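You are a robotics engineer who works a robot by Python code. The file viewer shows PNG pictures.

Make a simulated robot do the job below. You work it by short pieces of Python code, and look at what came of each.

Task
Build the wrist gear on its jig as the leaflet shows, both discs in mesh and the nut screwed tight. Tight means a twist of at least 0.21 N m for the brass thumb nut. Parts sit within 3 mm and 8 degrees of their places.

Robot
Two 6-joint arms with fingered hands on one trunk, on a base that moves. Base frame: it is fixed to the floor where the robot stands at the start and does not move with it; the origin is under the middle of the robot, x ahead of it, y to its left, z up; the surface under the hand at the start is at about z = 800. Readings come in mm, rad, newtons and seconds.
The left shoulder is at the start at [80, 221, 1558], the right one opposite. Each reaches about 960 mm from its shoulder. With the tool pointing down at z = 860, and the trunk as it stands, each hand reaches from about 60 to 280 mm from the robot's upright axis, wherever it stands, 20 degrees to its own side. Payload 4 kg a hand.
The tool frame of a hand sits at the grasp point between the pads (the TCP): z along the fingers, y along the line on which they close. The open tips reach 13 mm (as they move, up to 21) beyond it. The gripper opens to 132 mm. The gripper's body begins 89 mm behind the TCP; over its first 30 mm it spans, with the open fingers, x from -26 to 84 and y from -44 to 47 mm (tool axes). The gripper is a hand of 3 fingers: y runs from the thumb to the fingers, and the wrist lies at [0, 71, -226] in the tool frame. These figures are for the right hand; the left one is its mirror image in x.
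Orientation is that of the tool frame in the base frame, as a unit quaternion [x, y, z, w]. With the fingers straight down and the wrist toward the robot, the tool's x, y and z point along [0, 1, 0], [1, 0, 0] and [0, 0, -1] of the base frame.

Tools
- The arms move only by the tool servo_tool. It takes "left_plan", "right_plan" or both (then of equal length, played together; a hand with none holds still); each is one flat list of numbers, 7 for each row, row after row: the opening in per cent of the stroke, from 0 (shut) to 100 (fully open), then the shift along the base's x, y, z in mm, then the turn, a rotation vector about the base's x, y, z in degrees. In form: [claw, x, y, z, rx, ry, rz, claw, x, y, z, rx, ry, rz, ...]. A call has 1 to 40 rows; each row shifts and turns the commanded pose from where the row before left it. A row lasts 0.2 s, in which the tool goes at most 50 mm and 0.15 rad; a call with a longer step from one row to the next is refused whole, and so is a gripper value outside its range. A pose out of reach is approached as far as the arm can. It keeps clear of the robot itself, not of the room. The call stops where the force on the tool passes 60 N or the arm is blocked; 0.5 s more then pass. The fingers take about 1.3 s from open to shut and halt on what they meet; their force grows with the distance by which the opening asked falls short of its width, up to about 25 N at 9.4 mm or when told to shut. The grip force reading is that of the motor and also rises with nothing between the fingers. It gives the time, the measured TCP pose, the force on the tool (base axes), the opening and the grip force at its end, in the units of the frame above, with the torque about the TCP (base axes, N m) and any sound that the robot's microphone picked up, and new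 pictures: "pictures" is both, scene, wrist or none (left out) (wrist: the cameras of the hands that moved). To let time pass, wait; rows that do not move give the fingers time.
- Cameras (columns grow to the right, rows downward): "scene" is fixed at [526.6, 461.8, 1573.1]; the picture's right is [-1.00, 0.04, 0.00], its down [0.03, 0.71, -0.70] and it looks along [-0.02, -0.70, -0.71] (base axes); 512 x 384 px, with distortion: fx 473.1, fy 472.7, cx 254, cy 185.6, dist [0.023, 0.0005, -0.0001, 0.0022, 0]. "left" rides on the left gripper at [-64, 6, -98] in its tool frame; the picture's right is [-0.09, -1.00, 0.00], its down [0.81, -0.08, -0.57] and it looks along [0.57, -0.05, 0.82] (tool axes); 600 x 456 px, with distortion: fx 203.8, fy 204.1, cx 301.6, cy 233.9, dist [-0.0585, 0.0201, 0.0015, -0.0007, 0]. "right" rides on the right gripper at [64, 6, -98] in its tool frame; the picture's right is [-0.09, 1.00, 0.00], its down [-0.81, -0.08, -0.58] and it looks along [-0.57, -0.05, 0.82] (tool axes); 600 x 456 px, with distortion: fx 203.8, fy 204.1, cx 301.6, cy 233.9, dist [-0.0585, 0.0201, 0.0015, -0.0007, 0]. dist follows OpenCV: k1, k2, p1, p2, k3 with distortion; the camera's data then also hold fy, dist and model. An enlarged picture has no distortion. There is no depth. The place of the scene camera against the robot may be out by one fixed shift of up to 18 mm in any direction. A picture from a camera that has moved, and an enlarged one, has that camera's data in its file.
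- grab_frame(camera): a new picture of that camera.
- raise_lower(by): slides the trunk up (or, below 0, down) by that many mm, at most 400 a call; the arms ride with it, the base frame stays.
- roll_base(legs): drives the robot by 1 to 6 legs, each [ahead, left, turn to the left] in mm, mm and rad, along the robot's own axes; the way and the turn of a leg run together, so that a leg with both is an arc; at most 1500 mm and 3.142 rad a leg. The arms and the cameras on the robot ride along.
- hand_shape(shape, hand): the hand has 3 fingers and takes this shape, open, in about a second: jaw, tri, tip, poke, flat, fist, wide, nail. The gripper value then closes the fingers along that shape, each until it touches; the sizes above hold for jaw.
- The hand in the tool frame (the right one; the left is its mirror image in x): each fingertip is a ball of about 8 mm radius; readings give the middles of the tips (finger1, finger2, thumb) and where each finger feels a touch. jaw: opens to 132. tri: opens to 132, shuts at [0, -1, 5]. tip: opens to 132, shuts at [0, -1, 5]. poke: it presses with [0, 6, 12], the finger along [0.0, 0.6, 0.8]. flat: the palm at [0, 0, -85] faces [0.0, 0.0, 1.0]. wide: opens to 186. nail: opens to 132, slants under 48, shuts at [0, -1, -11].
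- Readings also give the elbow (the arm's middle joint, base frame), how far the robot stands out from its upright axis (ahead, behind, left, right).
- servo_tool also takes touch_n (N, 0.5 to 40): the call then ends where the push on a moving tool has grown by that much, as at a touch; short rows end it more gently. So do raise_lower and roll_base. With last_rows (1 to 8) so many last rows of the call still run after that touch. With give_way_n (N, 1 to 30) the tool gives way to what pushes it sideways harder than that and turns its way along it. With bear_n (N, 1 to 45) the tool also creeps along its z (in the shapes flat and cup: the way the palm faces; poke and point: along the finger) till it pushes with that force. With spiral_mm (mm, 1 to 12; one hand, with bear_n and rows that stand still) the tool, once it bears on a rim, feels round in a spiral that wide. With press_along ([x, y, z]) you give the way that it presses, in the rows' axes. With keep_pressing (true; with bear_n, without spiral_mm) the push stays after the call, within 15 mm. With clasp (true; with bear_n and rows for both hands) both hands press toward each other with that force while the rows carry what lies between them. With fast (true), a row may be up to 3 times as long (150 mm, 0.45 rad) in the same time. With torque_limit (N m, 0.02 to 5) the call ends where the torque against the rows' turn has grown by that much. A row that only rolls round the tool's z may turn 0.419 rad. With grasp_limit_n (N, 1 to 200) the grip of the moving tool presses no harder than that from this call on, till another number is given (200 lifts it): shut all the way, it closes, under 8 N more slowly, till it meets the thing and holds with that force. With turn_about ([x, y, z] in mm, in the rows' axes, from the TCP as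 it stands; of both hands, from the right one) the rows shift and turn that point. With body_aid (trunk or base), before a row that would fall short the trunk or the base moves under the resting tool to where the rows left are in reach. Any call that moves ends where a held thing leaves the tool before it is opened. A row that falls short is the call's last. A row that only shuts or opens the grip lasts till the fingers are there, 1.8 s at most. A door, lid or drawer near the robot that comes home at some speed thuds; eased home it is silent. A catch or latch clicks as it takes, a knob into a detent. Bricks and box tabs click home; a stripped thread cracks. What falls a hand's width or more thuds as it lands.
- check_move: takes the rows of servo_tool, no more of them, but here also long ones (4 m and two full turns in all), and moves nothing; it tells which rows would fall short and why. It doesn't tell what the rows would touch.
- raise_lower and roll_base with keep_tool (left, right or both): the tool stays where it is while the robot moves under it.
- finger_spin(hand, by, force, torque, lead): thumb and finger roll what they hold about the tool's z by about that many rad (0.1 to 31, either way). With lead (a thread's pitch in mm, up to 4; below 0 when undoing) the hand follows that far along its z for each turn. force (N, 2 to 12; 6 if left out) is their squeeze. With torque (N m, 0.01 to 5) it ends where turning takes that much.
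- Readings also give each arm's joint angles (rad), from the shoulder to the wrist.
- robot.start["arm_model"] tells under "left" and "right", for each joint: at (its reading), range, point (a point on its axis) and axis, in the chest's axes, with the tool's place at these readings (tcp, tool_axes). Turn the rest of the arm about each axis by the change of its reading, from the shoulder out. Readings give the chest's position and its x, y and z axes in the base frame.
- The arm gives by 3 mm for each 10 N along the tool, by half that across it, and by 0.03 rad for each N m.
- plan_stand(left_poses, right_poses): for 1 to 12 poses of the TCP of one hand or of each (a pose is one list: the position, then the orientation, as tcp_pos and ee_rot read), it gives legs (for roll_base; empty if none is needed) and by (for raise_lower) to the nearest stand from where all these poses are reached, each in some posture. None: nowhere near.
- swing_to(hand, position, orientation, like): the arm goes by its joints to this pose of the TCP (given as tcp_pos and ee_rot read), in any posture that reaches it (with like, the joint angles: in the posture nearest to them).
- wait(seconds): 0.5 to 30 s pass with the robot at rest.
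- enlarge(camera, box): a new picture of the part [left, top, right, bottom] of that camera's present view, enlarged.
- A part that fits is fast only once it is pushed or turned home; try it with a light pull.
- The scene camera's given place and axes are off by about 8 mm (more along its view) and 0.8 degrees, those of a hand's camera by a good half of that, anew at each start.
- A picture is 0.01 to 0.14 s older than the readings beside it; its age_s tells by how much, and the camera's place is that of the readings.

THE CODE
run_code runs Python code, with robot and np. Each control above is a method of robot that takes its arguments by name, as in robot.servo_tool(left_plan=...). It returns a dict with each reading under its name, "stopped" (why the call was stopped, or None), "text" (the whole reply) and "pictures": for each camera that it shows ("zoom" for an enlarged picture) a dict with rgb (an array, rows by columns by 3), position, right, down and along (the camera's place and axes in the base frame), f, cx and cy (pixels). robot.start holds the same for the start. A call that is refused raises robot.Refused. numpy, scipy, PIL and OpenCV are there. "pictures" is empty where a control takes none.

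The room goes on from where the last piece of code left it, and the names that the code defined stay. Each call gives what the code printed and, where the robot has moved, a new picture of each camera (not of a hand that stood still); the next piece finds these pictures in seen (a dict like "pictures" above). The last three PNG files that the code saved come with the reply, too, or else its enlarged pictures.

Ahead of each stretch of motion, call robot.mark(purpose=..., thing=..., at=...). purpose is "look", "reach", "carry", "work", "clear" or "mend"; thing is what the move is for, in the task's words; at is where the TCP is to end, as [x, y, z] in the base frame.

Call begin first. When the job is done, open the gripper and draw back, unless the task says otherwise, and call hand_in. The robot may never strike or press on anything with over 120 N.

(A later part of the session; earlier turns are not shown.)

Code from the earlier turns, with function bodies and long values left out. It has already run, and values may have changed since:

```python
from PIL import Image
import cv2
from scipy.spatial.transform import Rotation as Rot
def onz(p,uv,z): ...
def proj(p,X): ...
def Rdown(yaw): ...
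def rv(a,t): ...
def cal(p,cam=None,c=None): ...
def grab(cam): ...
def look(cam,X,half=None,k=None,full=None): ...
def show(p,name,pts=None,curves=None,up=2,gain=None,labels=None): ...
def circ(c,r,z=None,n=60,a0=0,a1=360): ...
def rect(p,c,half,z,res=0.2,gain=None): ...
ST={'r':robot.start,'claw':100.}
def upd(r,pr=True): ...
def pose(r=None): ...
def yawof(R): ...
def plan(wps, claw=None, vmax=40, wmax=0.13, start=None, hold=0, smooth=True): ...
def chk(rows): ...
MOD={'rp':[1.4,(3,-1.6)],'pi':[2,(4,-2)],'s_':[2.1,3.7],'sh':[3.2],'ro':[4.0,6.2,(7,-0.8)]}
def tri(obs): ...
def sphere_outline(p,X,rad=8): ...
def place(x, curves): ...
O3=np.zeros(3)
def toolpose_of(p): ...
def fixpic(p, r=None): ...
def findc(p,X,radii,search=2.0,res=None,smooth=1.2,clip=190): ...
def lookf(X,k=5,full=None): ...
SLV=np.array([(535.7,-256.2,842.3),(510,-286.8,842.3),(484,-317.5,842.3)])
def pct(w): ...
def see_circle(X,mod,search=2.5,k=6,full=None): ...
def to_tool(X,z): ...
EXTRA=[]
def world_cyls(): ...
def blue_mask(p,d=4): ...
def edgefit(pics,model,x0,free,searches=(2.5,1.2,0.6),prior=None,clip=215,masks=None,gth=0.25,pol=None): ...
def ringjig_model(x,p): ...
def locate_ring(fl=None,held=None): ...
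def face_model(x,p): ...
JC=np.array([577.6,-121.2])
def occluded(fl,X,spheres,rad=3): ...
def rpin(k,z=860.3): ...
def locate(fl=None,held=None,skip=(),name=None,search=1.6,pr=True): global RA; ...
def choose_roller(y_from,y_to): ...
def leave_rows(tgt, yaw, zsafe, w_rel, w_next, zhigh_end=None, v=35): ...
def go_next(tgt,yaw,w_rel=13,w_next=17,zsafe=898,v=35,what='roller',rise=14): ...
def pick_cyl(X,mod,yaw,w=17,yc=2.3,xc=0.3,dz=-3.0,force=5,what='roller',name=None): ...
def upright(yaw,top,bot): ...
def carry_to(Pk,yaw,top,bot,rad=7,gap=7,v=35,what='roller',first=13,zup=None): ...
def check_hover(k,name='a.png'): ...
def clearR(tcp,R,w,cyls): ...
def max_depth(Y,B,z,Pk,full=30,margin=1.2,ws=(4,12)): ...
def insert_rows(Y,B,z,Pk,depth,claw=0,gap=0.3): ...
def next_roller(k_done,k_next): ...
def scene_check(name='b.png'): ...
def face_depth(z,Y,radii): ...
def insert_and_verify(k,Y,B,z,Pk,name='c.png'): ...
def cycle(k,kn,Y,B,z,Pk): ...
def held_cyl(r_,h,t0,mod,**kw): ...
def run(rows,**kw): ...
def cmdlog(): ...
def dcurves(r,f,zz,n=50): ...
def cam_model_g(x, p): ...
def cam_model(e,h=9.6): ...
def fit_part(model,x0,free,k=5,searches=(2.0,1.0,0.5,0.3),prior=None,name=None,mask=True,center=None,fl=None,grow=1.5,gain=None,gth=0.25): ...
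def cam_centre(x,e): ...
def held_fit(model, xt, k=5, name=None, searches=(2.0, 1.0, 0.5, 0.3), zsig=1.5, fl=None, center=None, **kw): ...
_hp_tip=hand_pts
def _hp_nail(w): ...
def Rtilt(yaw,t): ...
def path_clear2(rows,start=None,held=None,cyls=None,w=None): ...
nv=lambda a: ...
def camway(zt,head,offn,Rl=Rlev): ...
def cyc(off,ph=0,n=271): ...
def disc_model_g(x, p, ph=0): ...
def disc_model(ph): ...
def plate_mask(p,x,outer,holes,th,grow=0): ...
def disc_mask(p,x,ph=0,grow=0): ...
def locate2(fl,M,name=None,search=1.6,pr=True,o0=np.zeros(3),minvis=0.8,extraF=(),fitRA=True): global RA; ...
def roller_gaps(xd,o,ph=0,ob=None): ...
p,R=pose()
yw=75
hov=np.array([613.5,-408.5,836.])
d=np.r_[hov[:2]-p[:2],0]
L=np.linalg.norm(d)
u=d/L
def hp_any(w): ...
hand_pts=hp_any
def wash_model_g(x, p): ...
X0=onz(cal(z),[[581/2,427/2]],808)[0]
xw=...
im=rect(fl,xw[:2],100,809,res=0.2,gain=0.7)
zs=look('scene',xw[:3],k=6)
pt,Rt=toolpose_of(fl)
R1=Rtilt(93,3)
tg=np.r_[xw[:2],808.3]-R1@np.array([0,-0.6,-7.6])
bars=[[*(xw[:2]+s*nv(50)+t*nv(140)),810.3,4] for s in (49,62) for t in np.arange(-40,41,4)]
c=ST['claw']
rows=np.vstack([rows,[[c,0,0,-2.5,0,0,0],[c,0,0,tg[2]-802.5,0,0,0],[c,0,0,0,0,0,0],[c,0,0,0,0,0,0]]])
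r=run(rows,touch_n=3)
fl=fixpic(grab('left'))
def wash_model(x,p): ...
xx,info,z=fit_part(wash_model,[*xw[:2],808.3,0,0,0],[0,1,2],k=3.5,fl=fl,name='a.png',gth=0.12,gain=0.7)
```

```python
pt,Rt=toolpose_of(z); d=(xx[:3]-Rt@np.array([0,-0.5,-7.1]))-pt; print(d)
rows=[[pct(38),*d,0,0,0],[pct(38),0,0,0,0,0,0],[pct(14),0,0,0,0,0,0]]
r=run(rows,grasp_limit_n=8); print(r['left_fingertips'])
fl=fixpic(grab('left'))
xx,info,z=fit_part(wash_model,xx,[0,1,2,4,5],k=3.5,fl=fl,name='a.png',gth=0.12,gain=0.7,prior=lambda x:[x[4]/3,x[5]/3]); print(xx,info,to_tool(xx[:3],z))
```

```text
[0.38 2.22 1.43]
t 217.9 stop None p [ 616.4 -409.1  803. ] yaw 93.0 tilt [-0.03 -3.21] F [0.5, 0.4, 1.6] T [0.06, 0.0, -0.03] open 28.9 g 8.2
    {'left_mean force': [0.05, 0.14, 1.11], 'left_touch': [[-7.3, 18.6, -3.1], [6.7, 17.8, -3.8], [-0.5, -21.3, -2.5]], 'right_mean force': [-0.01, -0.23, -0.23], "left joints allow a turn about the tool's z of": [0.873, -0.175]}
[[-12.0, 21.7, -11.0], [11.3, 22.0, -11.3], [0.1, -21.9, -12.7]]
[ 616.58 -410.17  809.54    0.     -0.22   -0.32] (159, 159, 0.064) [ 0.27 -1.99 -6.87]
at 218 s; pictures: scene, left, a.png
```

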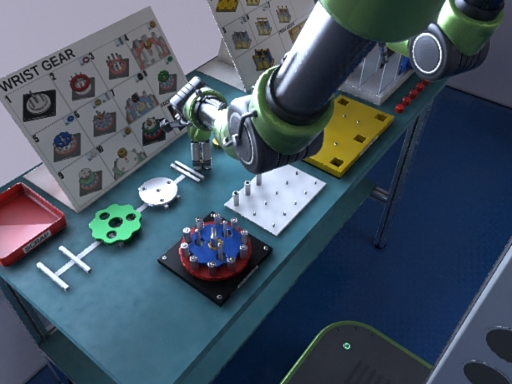

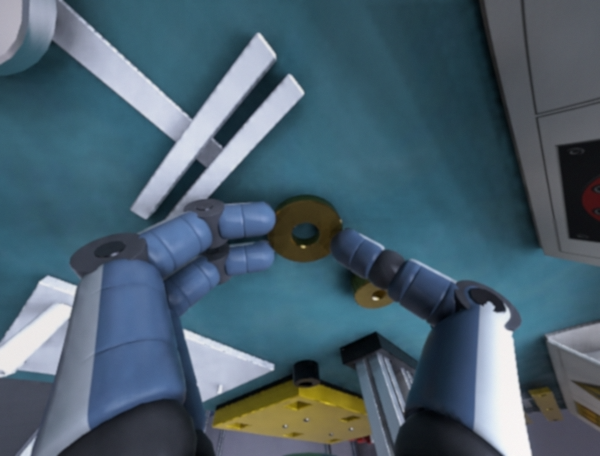

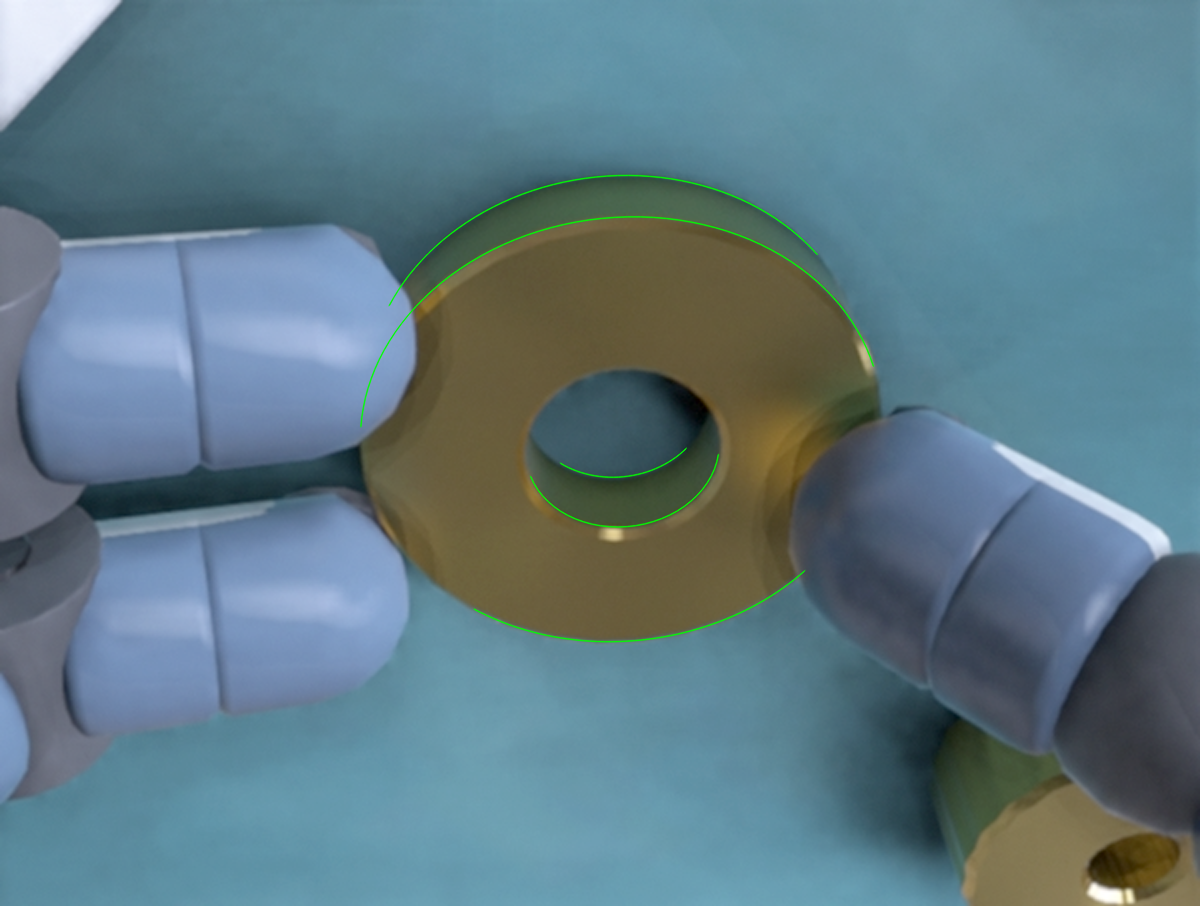

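```python
PIC={}
PIC['nut1']=lookf([577,-458,812],k=5,full=fl); PIC['bc1']=lookf([435,-437,812],k=6,full=fl); PIC['full_w']=fl
pt,Rt=toolpose_of(z); wt=np.r_[to_tool(xx[:3],z),0]
R1=Rtilt(108,3); tg=np.r_[JC+[-0.3,0.5],904.5]-R1@wt[:3]
d=np.r_[tg[:2]-pt[:2],0]; L=np.linalg.norm(d); u=d/L
rows=plan([(pt+[0,0,20],None,None,8),(pt+u*8+[0,0,46],None,None,22),(np.r_[(pt+u*70)[:2],888],Rtilt(98,3),None,34),(np.r_[(pt+u*150)[:2],903],Rtilt(103,3),None,36),(np.r_[(tg-u*14)[:2],901],R1,None,34),(tg,R1,None,12)],start=(pt,Rt),hold=2)
print(len(rows),path_clear2(rows,start=(pt,Rt),held=(0,-2,1.5,20)),tg); cr=chk(rows)
assert 'every row is in reach' in cr['text']
robot.mark(purpose='carry',thing='brass washer',at=[float(tg[0]),float(tg[1]),871.0])
r=run(rows); print(r['left_fingertips'])
fl=fixpic(grab('left')); pt,Rt=toolpose_of(fl); X0=pt+Rt@wt[:3]
xx,info,z=fit_part(wash_model,[*X0,0,0,0],[0,1,2,4,5],k=3.5,fl=fl,name='a.png',gth=0.12,gain=0.7,prior=lambda x:[(x[2]-X0[2])/1,x[4]/3,x[5]/3]); print(xx,info,to_tool(xx[:3],z))
def wash_mask(p,x): return plate_mask(p,x,circ(O3,20,0),[circ(O3,7.4,0)],8)
o=locate2(fl,wash_mask(fl,xx),name='b.png',search=2.5)
print('rel',xx[:2]-JC-o[:2])
```

```text
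17 [94. 94. 96. 98. 96. 85. 79. 68. 66. 50. 38. 21.  9.  7.  5.  5.  5.] [ 577.06 -119.07  897.53]
every row is in reach
left fingertips at the last pose, as now bent (base frame): [[581.0, -94.0, 906.0], [558.0, -101.0, 906.0], [583.0, -139.0, 911.0]]
t 221.3 stop None p [ 575.7 -117.5  897. ] yaw 107.8 tilt [ 0.9  -2.76] F [0.0, 0.0, -0.9] T [0.01, 0.0, 0.04] open 27.1 g 8.6
    {'left_mean force': [0.15, 0.53, -0.81], 'left_touch': [[-8.2, 16.9, -3.4], [7.7, 17.1, -3.6], [-1.7, -21.0, -2.4]], 'right_mean force': [0.06, -0.12, -0.27], "left joints allow a turn about the tool's z of": [1.571, -0.175]}
[[-12.0, 21.7, -11.0], [11.3, 22.0, -11.3], [0.0, -21.3, -11.9]]
[ 576.74 -118.83  903.91    0.     -0.05   -2.6 ] (92, 94, 0.076) [-0.1  -1.9  -6.97]
locate off [ 1.31  1.03 -0.03] RA 50.09 ['pinA', 's_top', 's_left', 's_bot', 'r0', 'r1', 'r7', 'r8', 'r9'] res [0.1 0.1 0.1 0.  0.1 0.3 0.2 0.3 0.5]
rel [-2.17  1.34]
at 221 s; pictures: scene, left, a.png, b.png
```

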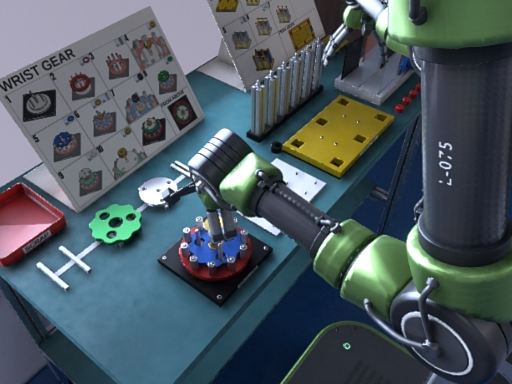

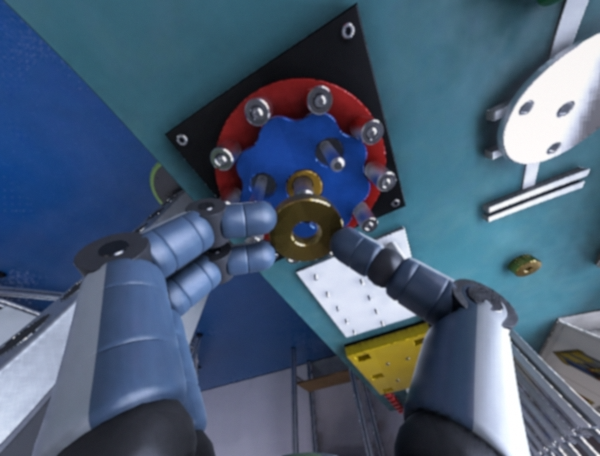

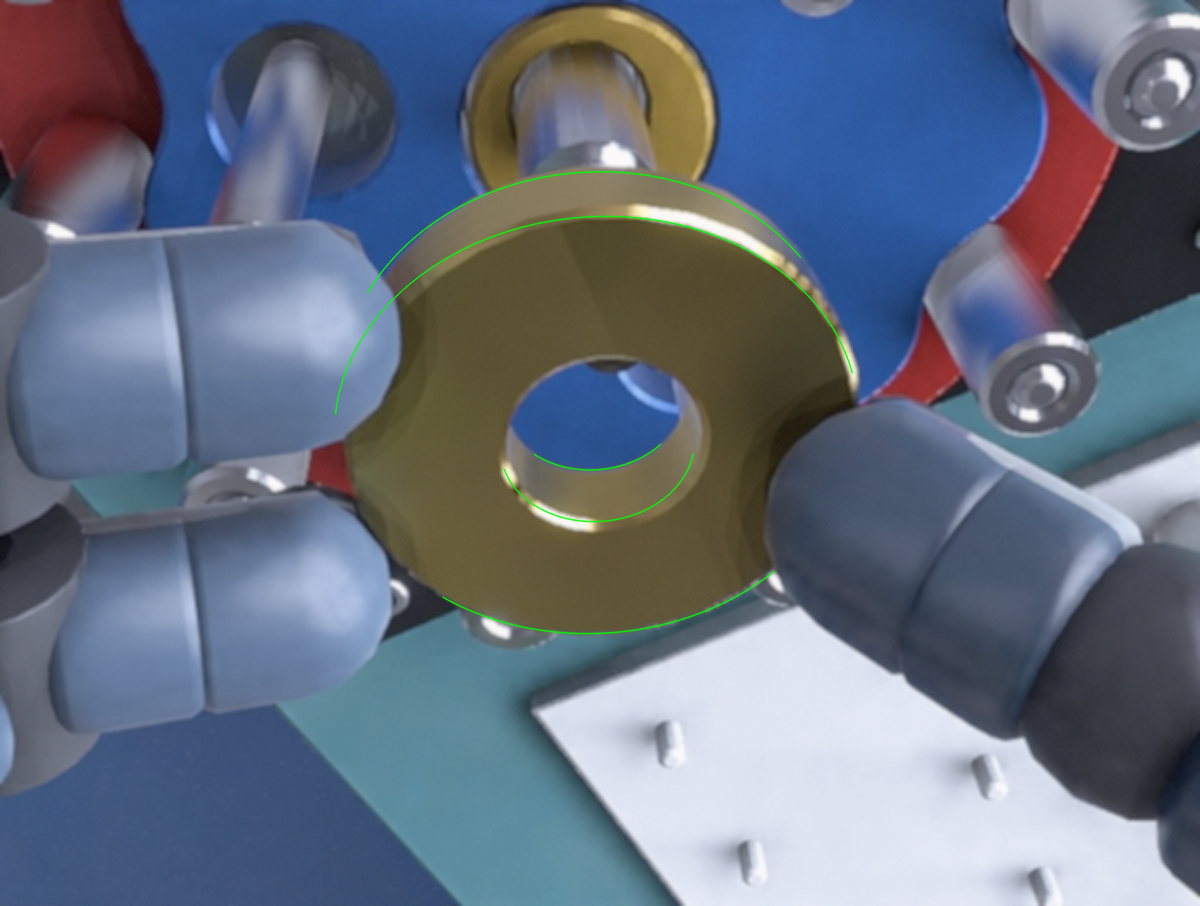

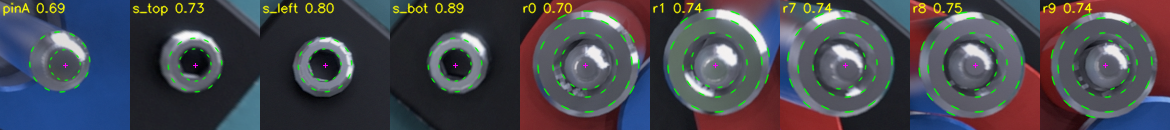

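```python
wt=np.r_[to_tool(xx[:3],z),0]; pt,Rt=toolpose_of(fl); S0=JC+o[:2]
R1=rv([0,0,1],np.radians(109.5-yawof(Rt)))@rv([0,1,0],np.radians(1.0))@Rt
P=lambda zt: np.r_[S0,zt]-R1@wt[:3]
print([ (zt,round(clearR(P(zt),R1,27,[[c[0]+o[0],c[1]+o[1],*c[2:]] for c in world_cyls()]),1)) for zt in (884,882,880,878,876,874)])
rows=plan([(P(902),R1,None,3),(P(878.5),R1,None,5)],start=(pt,Rt),hold=2,smooth=False)
r=run(rows,touch_n=3)
fl=fixpic(grab('left')); pt,Rt=toolpose_of(fl); X0=pt+Rt@wt[:3]
xx,info,z=fit_part(wash_model,[*X0,0,0,0],[0,1,2,4,5],k=3.5,fl=fl,name='a.png',gth=0.12,gain=0.7,prior=lambda x:[(x[2]-X0[2])/1,x[4]/3,x[5]/3]); print(xx,info,to_tool(xx[:3],z))
o=locate2(fl,wash_mask(fl,xx),search=2.5)
print('rel',xx[:2]-JC-o[:2])
z3=look('scene',np.r_[JC,860],k=4.8); show(z3,'c.png')
```

```text
[(884, np.float64(4.9)), (882, np.float64(3.5)), (880, np.float64(2.3)), (878, np.float64(1.3)), (876, np.float64(0.3)), (874, np.float64(-0.4))]
t 223.1 stop None p [ 577.8 -120.7  870.9] yaw 109.7 tilt [ 0.3  -3.09] F [0.1, 0.6, -0.7] T [0.04, 0.0, 0.02] open 27.0 g 7.7
    {'left_mean force': [0.22, 0.06, -1.09], 'left_touch': [[-6.7, 17.4, -2.6], [7.3, 17.1, -4.5], [-0.7, -20.6, -2.5]], 'right_mean force': [-0.1, -0.15, -0.09], "left joints allow a turn about the tool's z of": [1.745, -0.175]}
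[ 579.13 -122.19  878.98    0.      1.06   -2.08] (67, 75, 0.092) [-0.33 -2.28 -7.36]
locate off [ 0.46  0.09 -0.22] RA 50.04 ['pinB', 'pinA', 's_top', 's_left', 's_bot', 'r0', 'r1', 'r4', 'r5', 'r7', 'r8', 'r9'] res [0.1 0.1 0.2 0.1 0.1 0.1 0.4 0.2 0.1 0.3 0.3 0.6]
rel [ 1.07 -1.07]
at 223 s; pictures: scene, left, a.png, c.png
```

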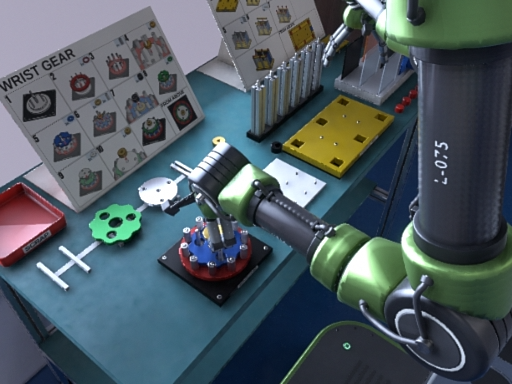

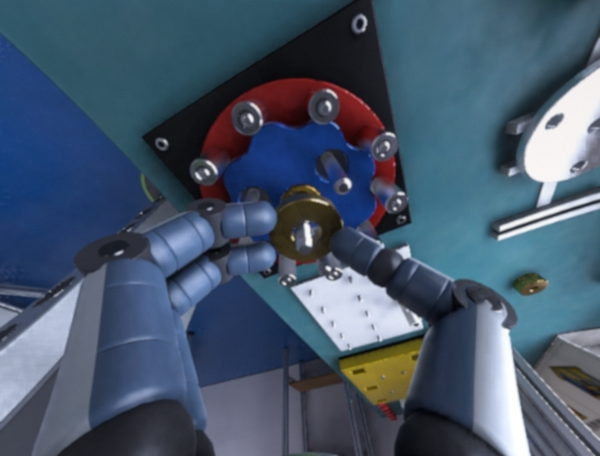

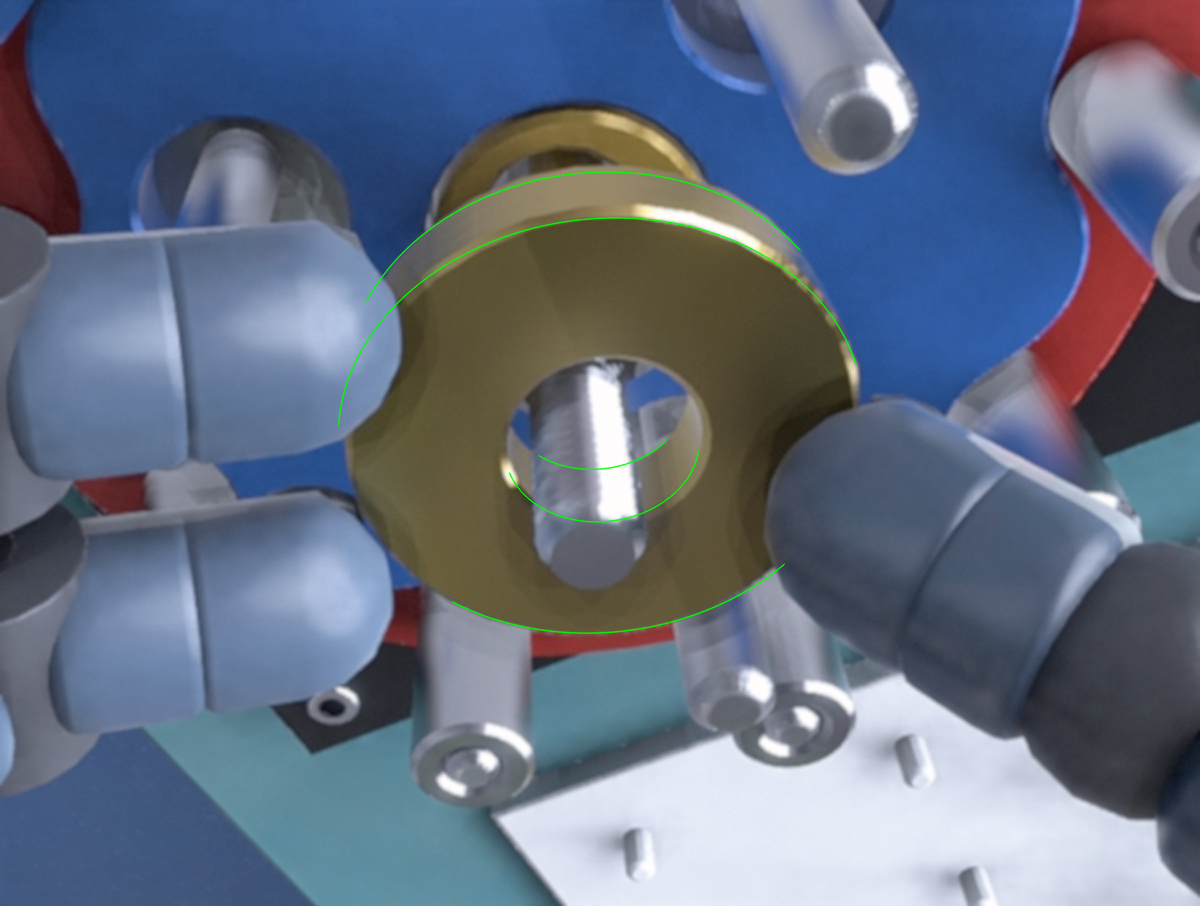

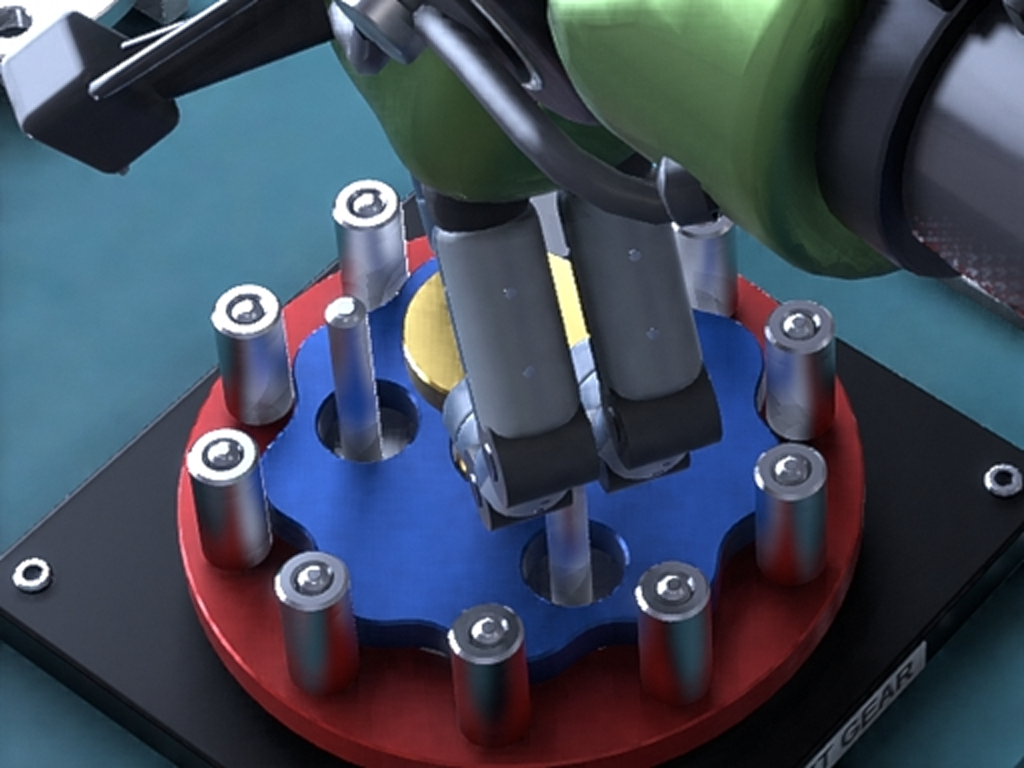

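```python
c=ST['claw']
r=run([[c,-0.55,0.75,-1.0,0,0,0],[c,0,0,-1.2,0,0,0],[c,0,0,0,0,0,0]],touch_n=3)
fl=fixpic(grab('left')); pt,Rt=toolpose_of(fl); X0=pt+Rt@wt[:3]
o=locate2(fl,wash_mask(fl,np.r_[X0,0,0,0]),search=2.5); e=X0[:2]-JC-o[:2]; print('rel',e,X0)
if np.linalg.norm(e)<1.3:
    robot.mark(purpose='clear',thing='brass washer',at=[float(v) for v in pt+[0,0,1]])
    r=run([[pct(31.5),0,0,0.5,0,0,0],[pct(31.5),0,0,0.5,0,0,0]])
    fl=fixpic(grab('left')); z2=lookf(np.r_[JC,850],k=3,full=fl); show(z2,'a.png')
    z3=look('scene',np.r_[JC,850],k=4.8); show(z3,'c.png')
```

```text
t 224.0 stop None p [ 578.4 -119.5  867. ] yaw 109.7 tilt [ 0.3  -3.09] F [-0.2, 0.0, -0.1] T [0.01, 0.03, 0.0] open 27.0 g 7.7
    {'left_touch': [[-7.0, 16.8, -2.3], [7.1, 17.3, -4.6], [-1.1, -21.5, -2.3]], "left joints allow a turn about the tool's z of": [1.745, -0.175]}
locate off [ 1.22 -0.06 -1.29] RA 50.05 ['pinB', 'pinA', 's_top', 's_left', 's_bot', 's_right', 'r0', 'r1', 'r4', 'r5', 'r7', 'r8', 'r9'] res [0.  0.1 0.1 0.1 0.1 0.  0.1 0.2 0.1 0.1 0.2 0.3 0.6]
rel [ 1. -0.] [ 579.83 -121.26  874.89]
t 225.0 stop None p [ 578.2 -119.4  867.1] yaw 109.7 tilt [ 0.3  -3.09] F [-0.6, -0.5, -0.1] T [0.04, 0.02, 0.01] open 31.6 g 0.1
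    {"left joints allow a turn about the tool's z of": [1.745, -0.175]}
at 225 s; pictures: scene, left, a.png, c.png
```

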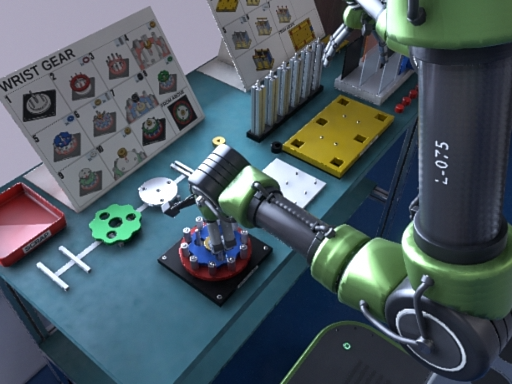

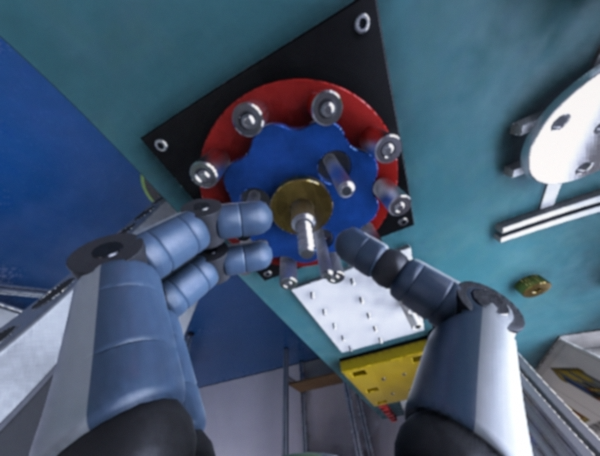

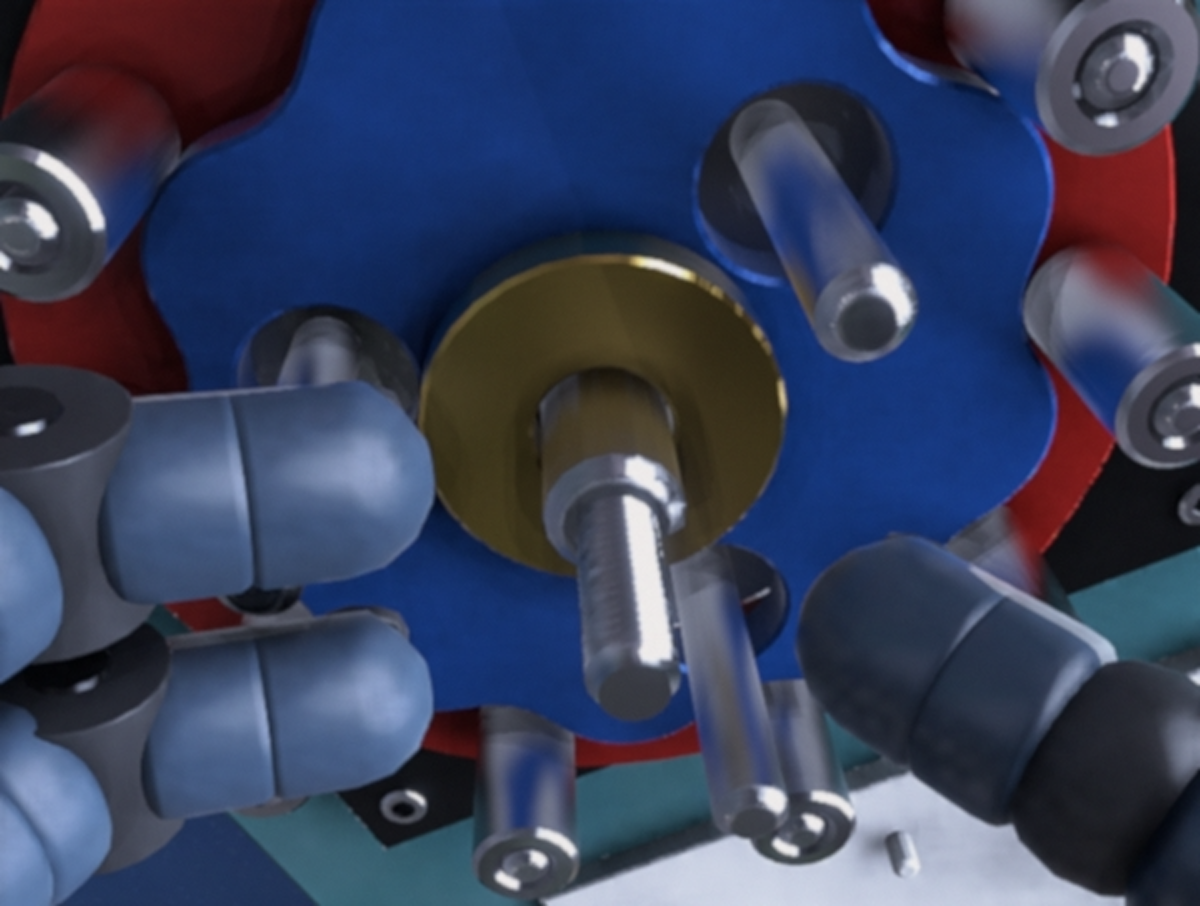

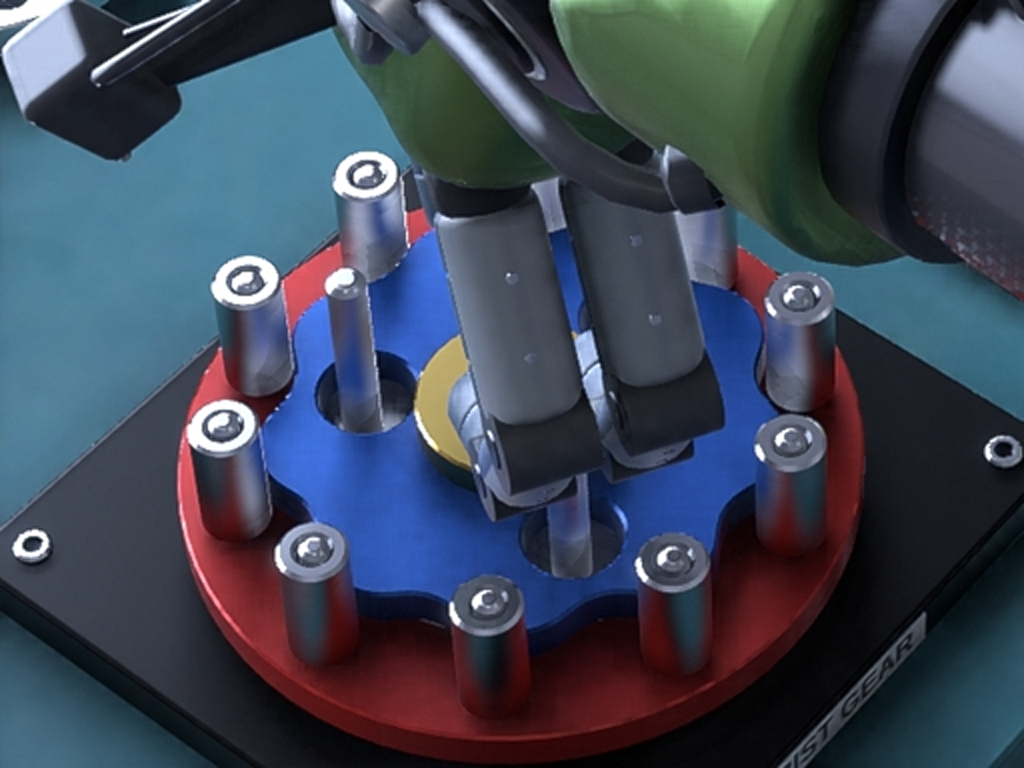

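```python
o=locate2(fl,np.zeros((456,600),bool),search=2.0)
xx,info,z=fit_part(wash_model,[*(JC+o[:2]),849+o[2],0,0,0],[0,1,2],k=4,fl=fl,gth=0.12,searches=(1.2,0.8,0.4),prior=lambda x:[(x[0]-JC[0]-o[0])/0.4,(x[1]-JC[1]-o[1])/0.4]); print('washer top',xx[:3]-o,info)
EXTRA[:]=[[*JC,849,20]]
p,R=pose()
robot.mark(purpose='clear',thing='brass washer',at=[float(p[0]),float(p[1]),908.0])
rows=plan([(p+[0,0,14],R,None,12),(np.r_[p[:2],898],Rtilt(106,1),None,22),(np.r_[p[:2]+[-4,-12],908],98,None,22)])
print(path_clear2(rows)); r=run(rows)
r=upd(robot.hand_shape(shape='tip',hand='left')); ST['claw']=100.
p,R=pose(); yw=65; hov=SLV[0]+[0,0,20]-Rdown(yw)@[0.3,3,0]
d=np.r_[hov[:2]-p[:2],0]; L=np.linalg.norm(d); u=d/L
rows=plan([(np.r_[(p+u*L*0.55)[:2],908],80,pct(60),24),(np.r_[(hov-u*8)[:2],880],yw,pct(15),24),(hov,yw,pct(15),12)],hold=2)
print(len(rows),path_clear2(rows))
robot.mark(purpose='reach',thing='sleeve',at=[float(v) for v in hov-[0,0,23]]); r=run(rows)
fl=fixpic(grab('left'))
Y,sc,z,pt,Rt=see_circle(SLV[0],MOD['sl'],search=3.0,full=fl); print('seen',Y,Y-SLV[0],sc,to_tool(Y,z))
show(z,'a.png',curves=[circ(Y,6),circ(Y,4.4),circ(Y-[0,0,36],6)])
```

```text
locate off [ 1.43 -0.01 -0.79] RA 50.10 ['pinB', 'pinA', 's_top', 's_left', 's_bot', 's_right', 'r0', 'r1', 'r7', 'r8', 'r9'] res [0.  0.  0.1 0.1 0.2 0.1 0.2 0.3 0.3 0.3 0.5]
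washer top [ 577.69 -120.93  848.61] (117, 119, 0.07)
[-1.  1.  7. 18. 18.]
t 226.7 stop None p [ 574.9 -132.   911.1] yaw 98.0 tilt [-0.02  0.34] F [0.3, -0.4, -0.3] T [0.03, 0.0, -0.01] open 31.6 g 0.1
    {"left joints allow a turn about the tool's z of": [1.396, -0.349]}
t 227.6 stop None p [ 574.9 -132.2  911. ] yaw 98.0 tilt [-0.14  0.33] F [0.0, 0.1, 0.8] T [0.01, 0.01, -0.01] open 130.5 g 0.0
11 [23. 10.  5. 16. 23. 27. 23. 15. 10. 10. 10.]
t 230.5 stop None p [ 534.7 -260.2  863.4] yaw 64.9 tilt [-0.41 -0.26] F [0.3, 0.3, -0.6] T [0.0, 0.0, -0.04] open 17.2 g 0.1
    {'left_mean force': [0.17, -0.02, 0.05], 'right_mean force': [0.13, 0.09, 0.17], "left joints allow a turn about the tool's z of": [1.396, -0.524]}
seen [ 536.5  -256.59  842.3 ] [-0.1   1.21  0.  ] 0.3176288465715654 [-0.39  4.26 21.34]
at 230 s; pictures: scene, left, a.png
```

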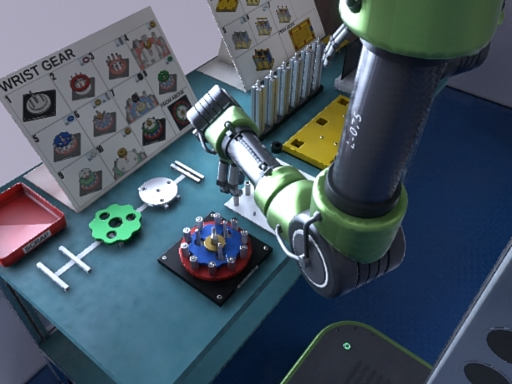

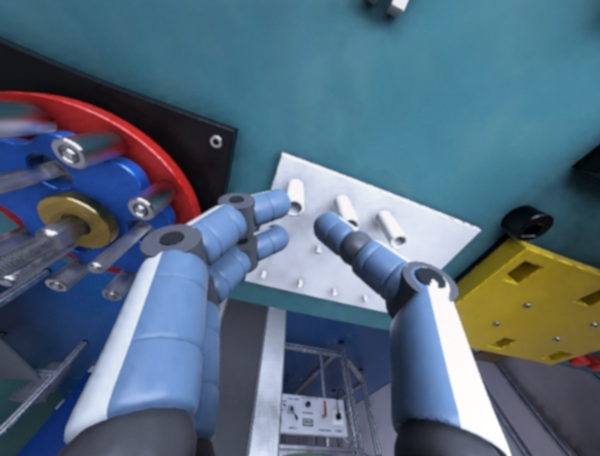

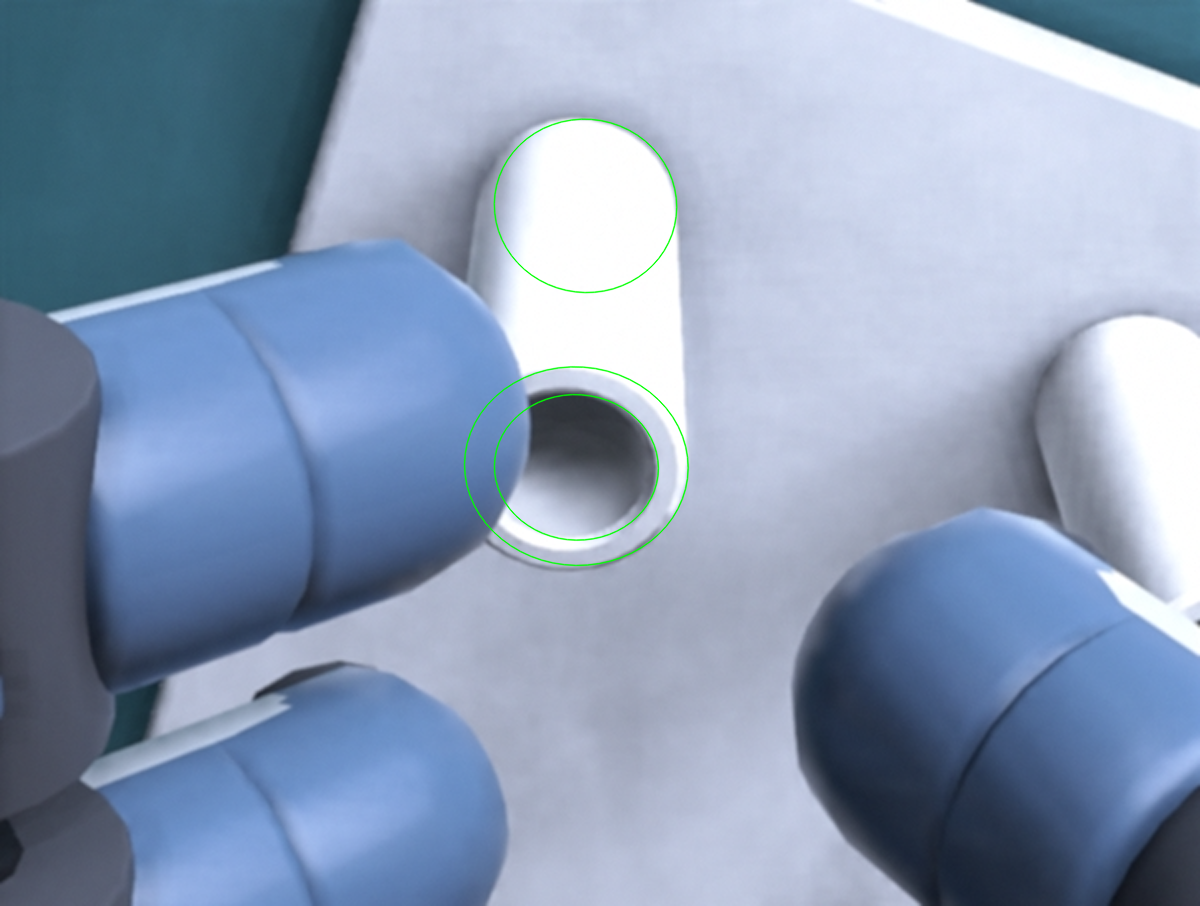

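```python
def slv_model_g(x,p):
    # centre top(3), -, tx,ty, R, r, h
    R=(Rot.from_rotvec([x[4],x[5],0],degrees=True)).as_matrix(); Cl=(cal(p)['position']-x[:3])@R; az=np.degrees(np.arctan2(Cl[1],Cl[0])); b=np.degrees(np.arccos(x[6]/np.hypot(*Cl[:2])))
    cs=[circ(O3,x[6],-0.5,n=40,a0=az+100,a1=az+260),circ(O3,x[7],-0.3,n=30,a0=az-70,a1=az+70),circ(O3,x[6],-(x[8]-0.5),n=40,a0=az-b+4,a1=az+b-4)]
    for s in (-1,1):
        a=np.radians(az+s*b); cs.append(np.c_[np.full(30,x[6]*np.cos(a)),np.full(30,x[6]*np.sin(a)),np.linspace(-2,-(x[8]-1),30)])
    return place(np.r_[x[:3],0,x[4:6]],cs)
xs,info,z=fit_part(slv_model_g,[Y[0]+0.2,Y[1]+0.4,842.3,0,0,0,6.5,4.7,36],[0,1,6,7,8],k=6,fl=fl,name='a.png',gth=0.1,searches=(1,0.6,0.3),grow=1); print(xs,info)
for j in (1,2):
    x2,info,z2=fit_part(slv_model_g,[*(SLV[j][:2]+xs[:2]-SLV[0][:2]),842.3,0,0,0,6.5,4.7,36],[0,1,6,7,8],k=6,fl=fl,name='b.png',gth=0.1,searches=(1.5,0.8,0.4),grow=1); print(x2,info)
```

```text
[ 536.87 -256.14  842.3     0.      0.      0.      6.5     4.36   34.63] (106, 107, 0.036)
[-281818.    -20951.54     842.3        0.         0.         0.     22066.3        4.7   511714.  ] (5, 32, 0.108)
[ 486.29 -317.07  842.3     0.      0.      0.      6.41    3.04   33.39] (97, 98, 0.08)
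at 230 s; pictures: a.png, b.png
```

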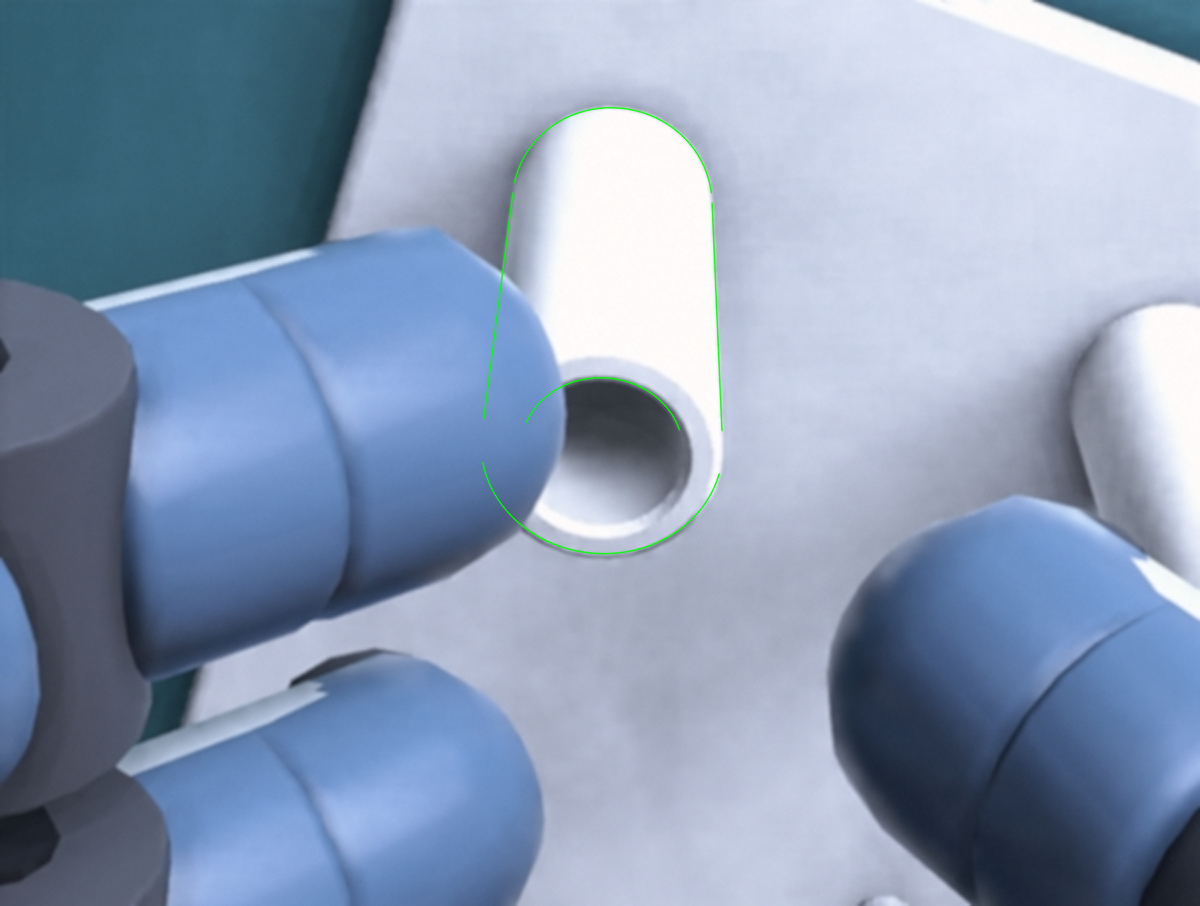

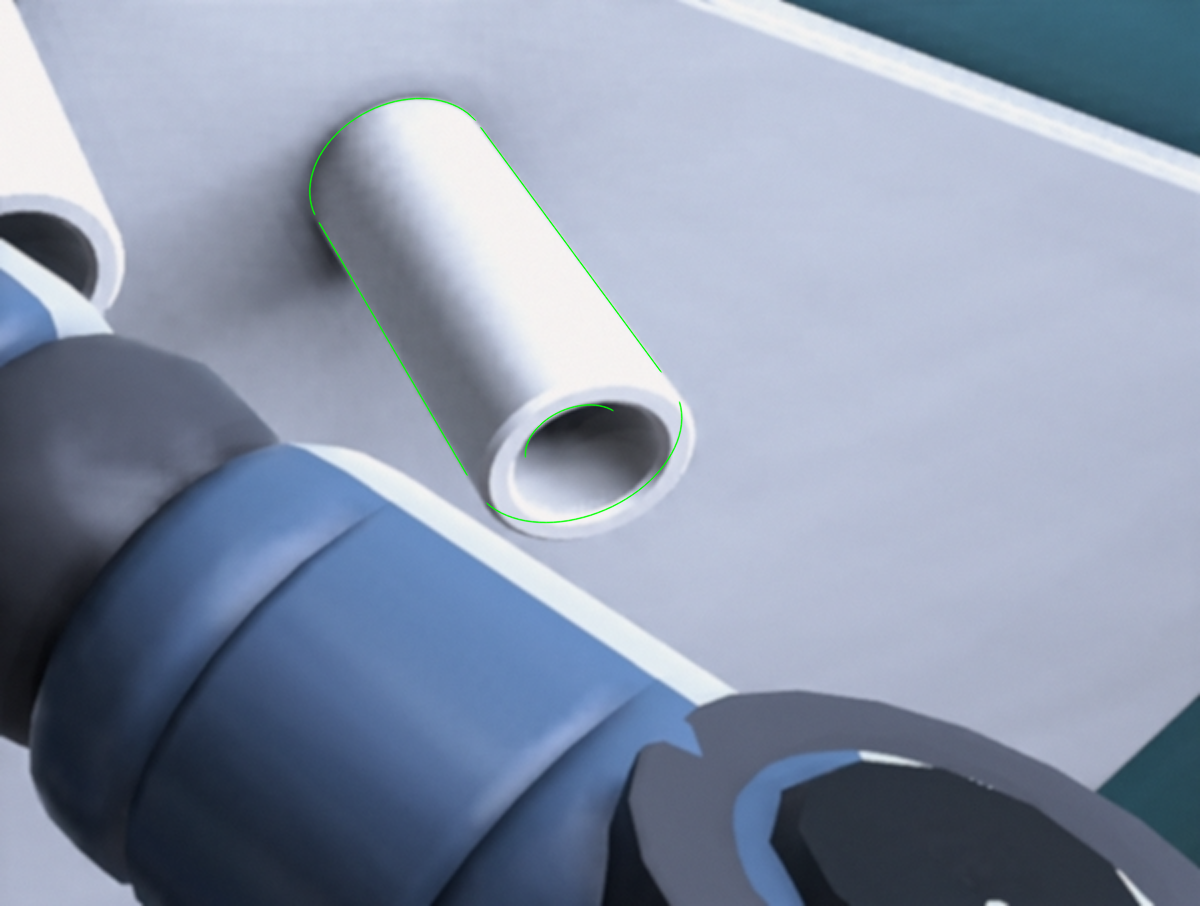

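```python
def slv_model(x,p): return slv_model_g(np.r_[x[:6],6.5,4.5,35.0],p)
def pick_at(Y,z,yaw,w=16,yc=2.6,xc=0.3,dz=-3.0,force=5,what='sleeve'):
    pt,Rt=toolpose_of(z); tgt=Y+[0,0,dz]-Rdown(yaw)@[xc,yc,0]
    robot.mark(purpose='reach',thing=what,at=[float(v) for v in tgt])
    rows=plan([(np.r_[tgt[:2],pt[2]-8],yaw,pct(w),8),(tgt,yaw,pct(w),9)],start=(pt,Rt),smooth=False,hold=2)
    rows=np.vstack([rows,[[0,0,0,0,0,0,0]]])
    r=run(rows,grasp_limit_n=force)
    assert r.get('left_touch') and all(t is not None for t in r['left_touch']) and r['left_grasp_force']>2,'no three-point hold'
    return r
r=pick_at(xs[:3],z,65); print(r['left_fingertips'])
def held_slv(t0=(0.3,2.6,-3),lean=(0,0),name='a.png',fl=None,zsig=0.8):
    fl=fl or fixpic(grab('left')); pt,Rt=toolpose_of(fl); X0=pt+Rt@np.array(t0,float)
    z=lookf(X0-[0,0,13],k=6.5,full=fl); pt,Rt=toolpose_of(z); X0=pt+Rt@np.array(t0,float)
    Y,uv,sc=findc(z,X0,[4.8,6.1],search=2.5,clip=255)
    H=hand_pts(ST['r']['left_opening']); pc=cal(z); m=np.zeros(z['rgb'].shape[:2],np.uint8)
    for hh in H[[0,1,2,3,36,37,38]]: cv2.fillConvexPoly(m,np.round(proj(pc,sphere_outline(z,pt+Rt@hh[:3],hh[3]+1.3))).astype(np.int32),1)
    def model(x,p):
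        cs=slv_model(x,p); return cs+place(np.r_[x[:3],0,x[4:6]],[circ(O3,4.85,0,n=40)])
    best=None
    l0=(Rt@np.r_[lean[0],lean[1],0])
    for dl in ([0,0],[2.5,0],[-2.5,0],[0,2.5],[0,-2.5]):
        x,info=edgefit([z],model,[*Y,0,l0[0]+dl[0],l0[1]+dl[1]],[0,1,2,4,5],searches=(1.0,0.6,0.3),masks=[m>0],clip=255,gth=0.1,prior=lambda x:[(x[2]-X0[2])/zsig,x[4]/10,x[5]/10])
        if best is None or info[0]>best[1][0]: best=(x,info)
    x,info=best; B=place(np.r_[x[:3],0,x[4:6]],[np.array([[0,0,-35.]])])[0][0]
    print('held top',to_tool(x[:3],z),'bottom',to_tool(B,z),'tilt',x[4:6],info,'%.2f'%sc)
    if name: show(z,name,curves=model(x,z))
    return x[:3],B,z
Y,B,z=held_slv()
```

```text
t 232.9 stop None p [ 535.5 -258.2  839.4] yaw 64.9 tilt [0.3  0.29] F [-0.2, 0.4, 0.1] T [-0.01, 0.0, 0.03] open 2.0 g 5.2
    {'left_mean force': [0.1, 0.24, 0.06], 'left_touch': [[-6.3, 5.7, 4.9], [6.7, 5.6, 5.7], [-0.9, -3.8, 3.7]], 'right_mean force': [-0.2, 0.12, 0.0], "left joints allow a turn about the tool's z of": [1.571, -0.698]}
[[-12.6, 10.0, 4.9], [11.3, 7.7, 4.8], [-0.2, -9.6, 4.4]]
held top [ 0.82  2.31 -3.36] bottom [ 0.05  0.57 31.59] tilt [-2.84 -0.2 ] (85, 85, 0.076) 0.80
at 233 s; pictures: scene, left, a.png
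```

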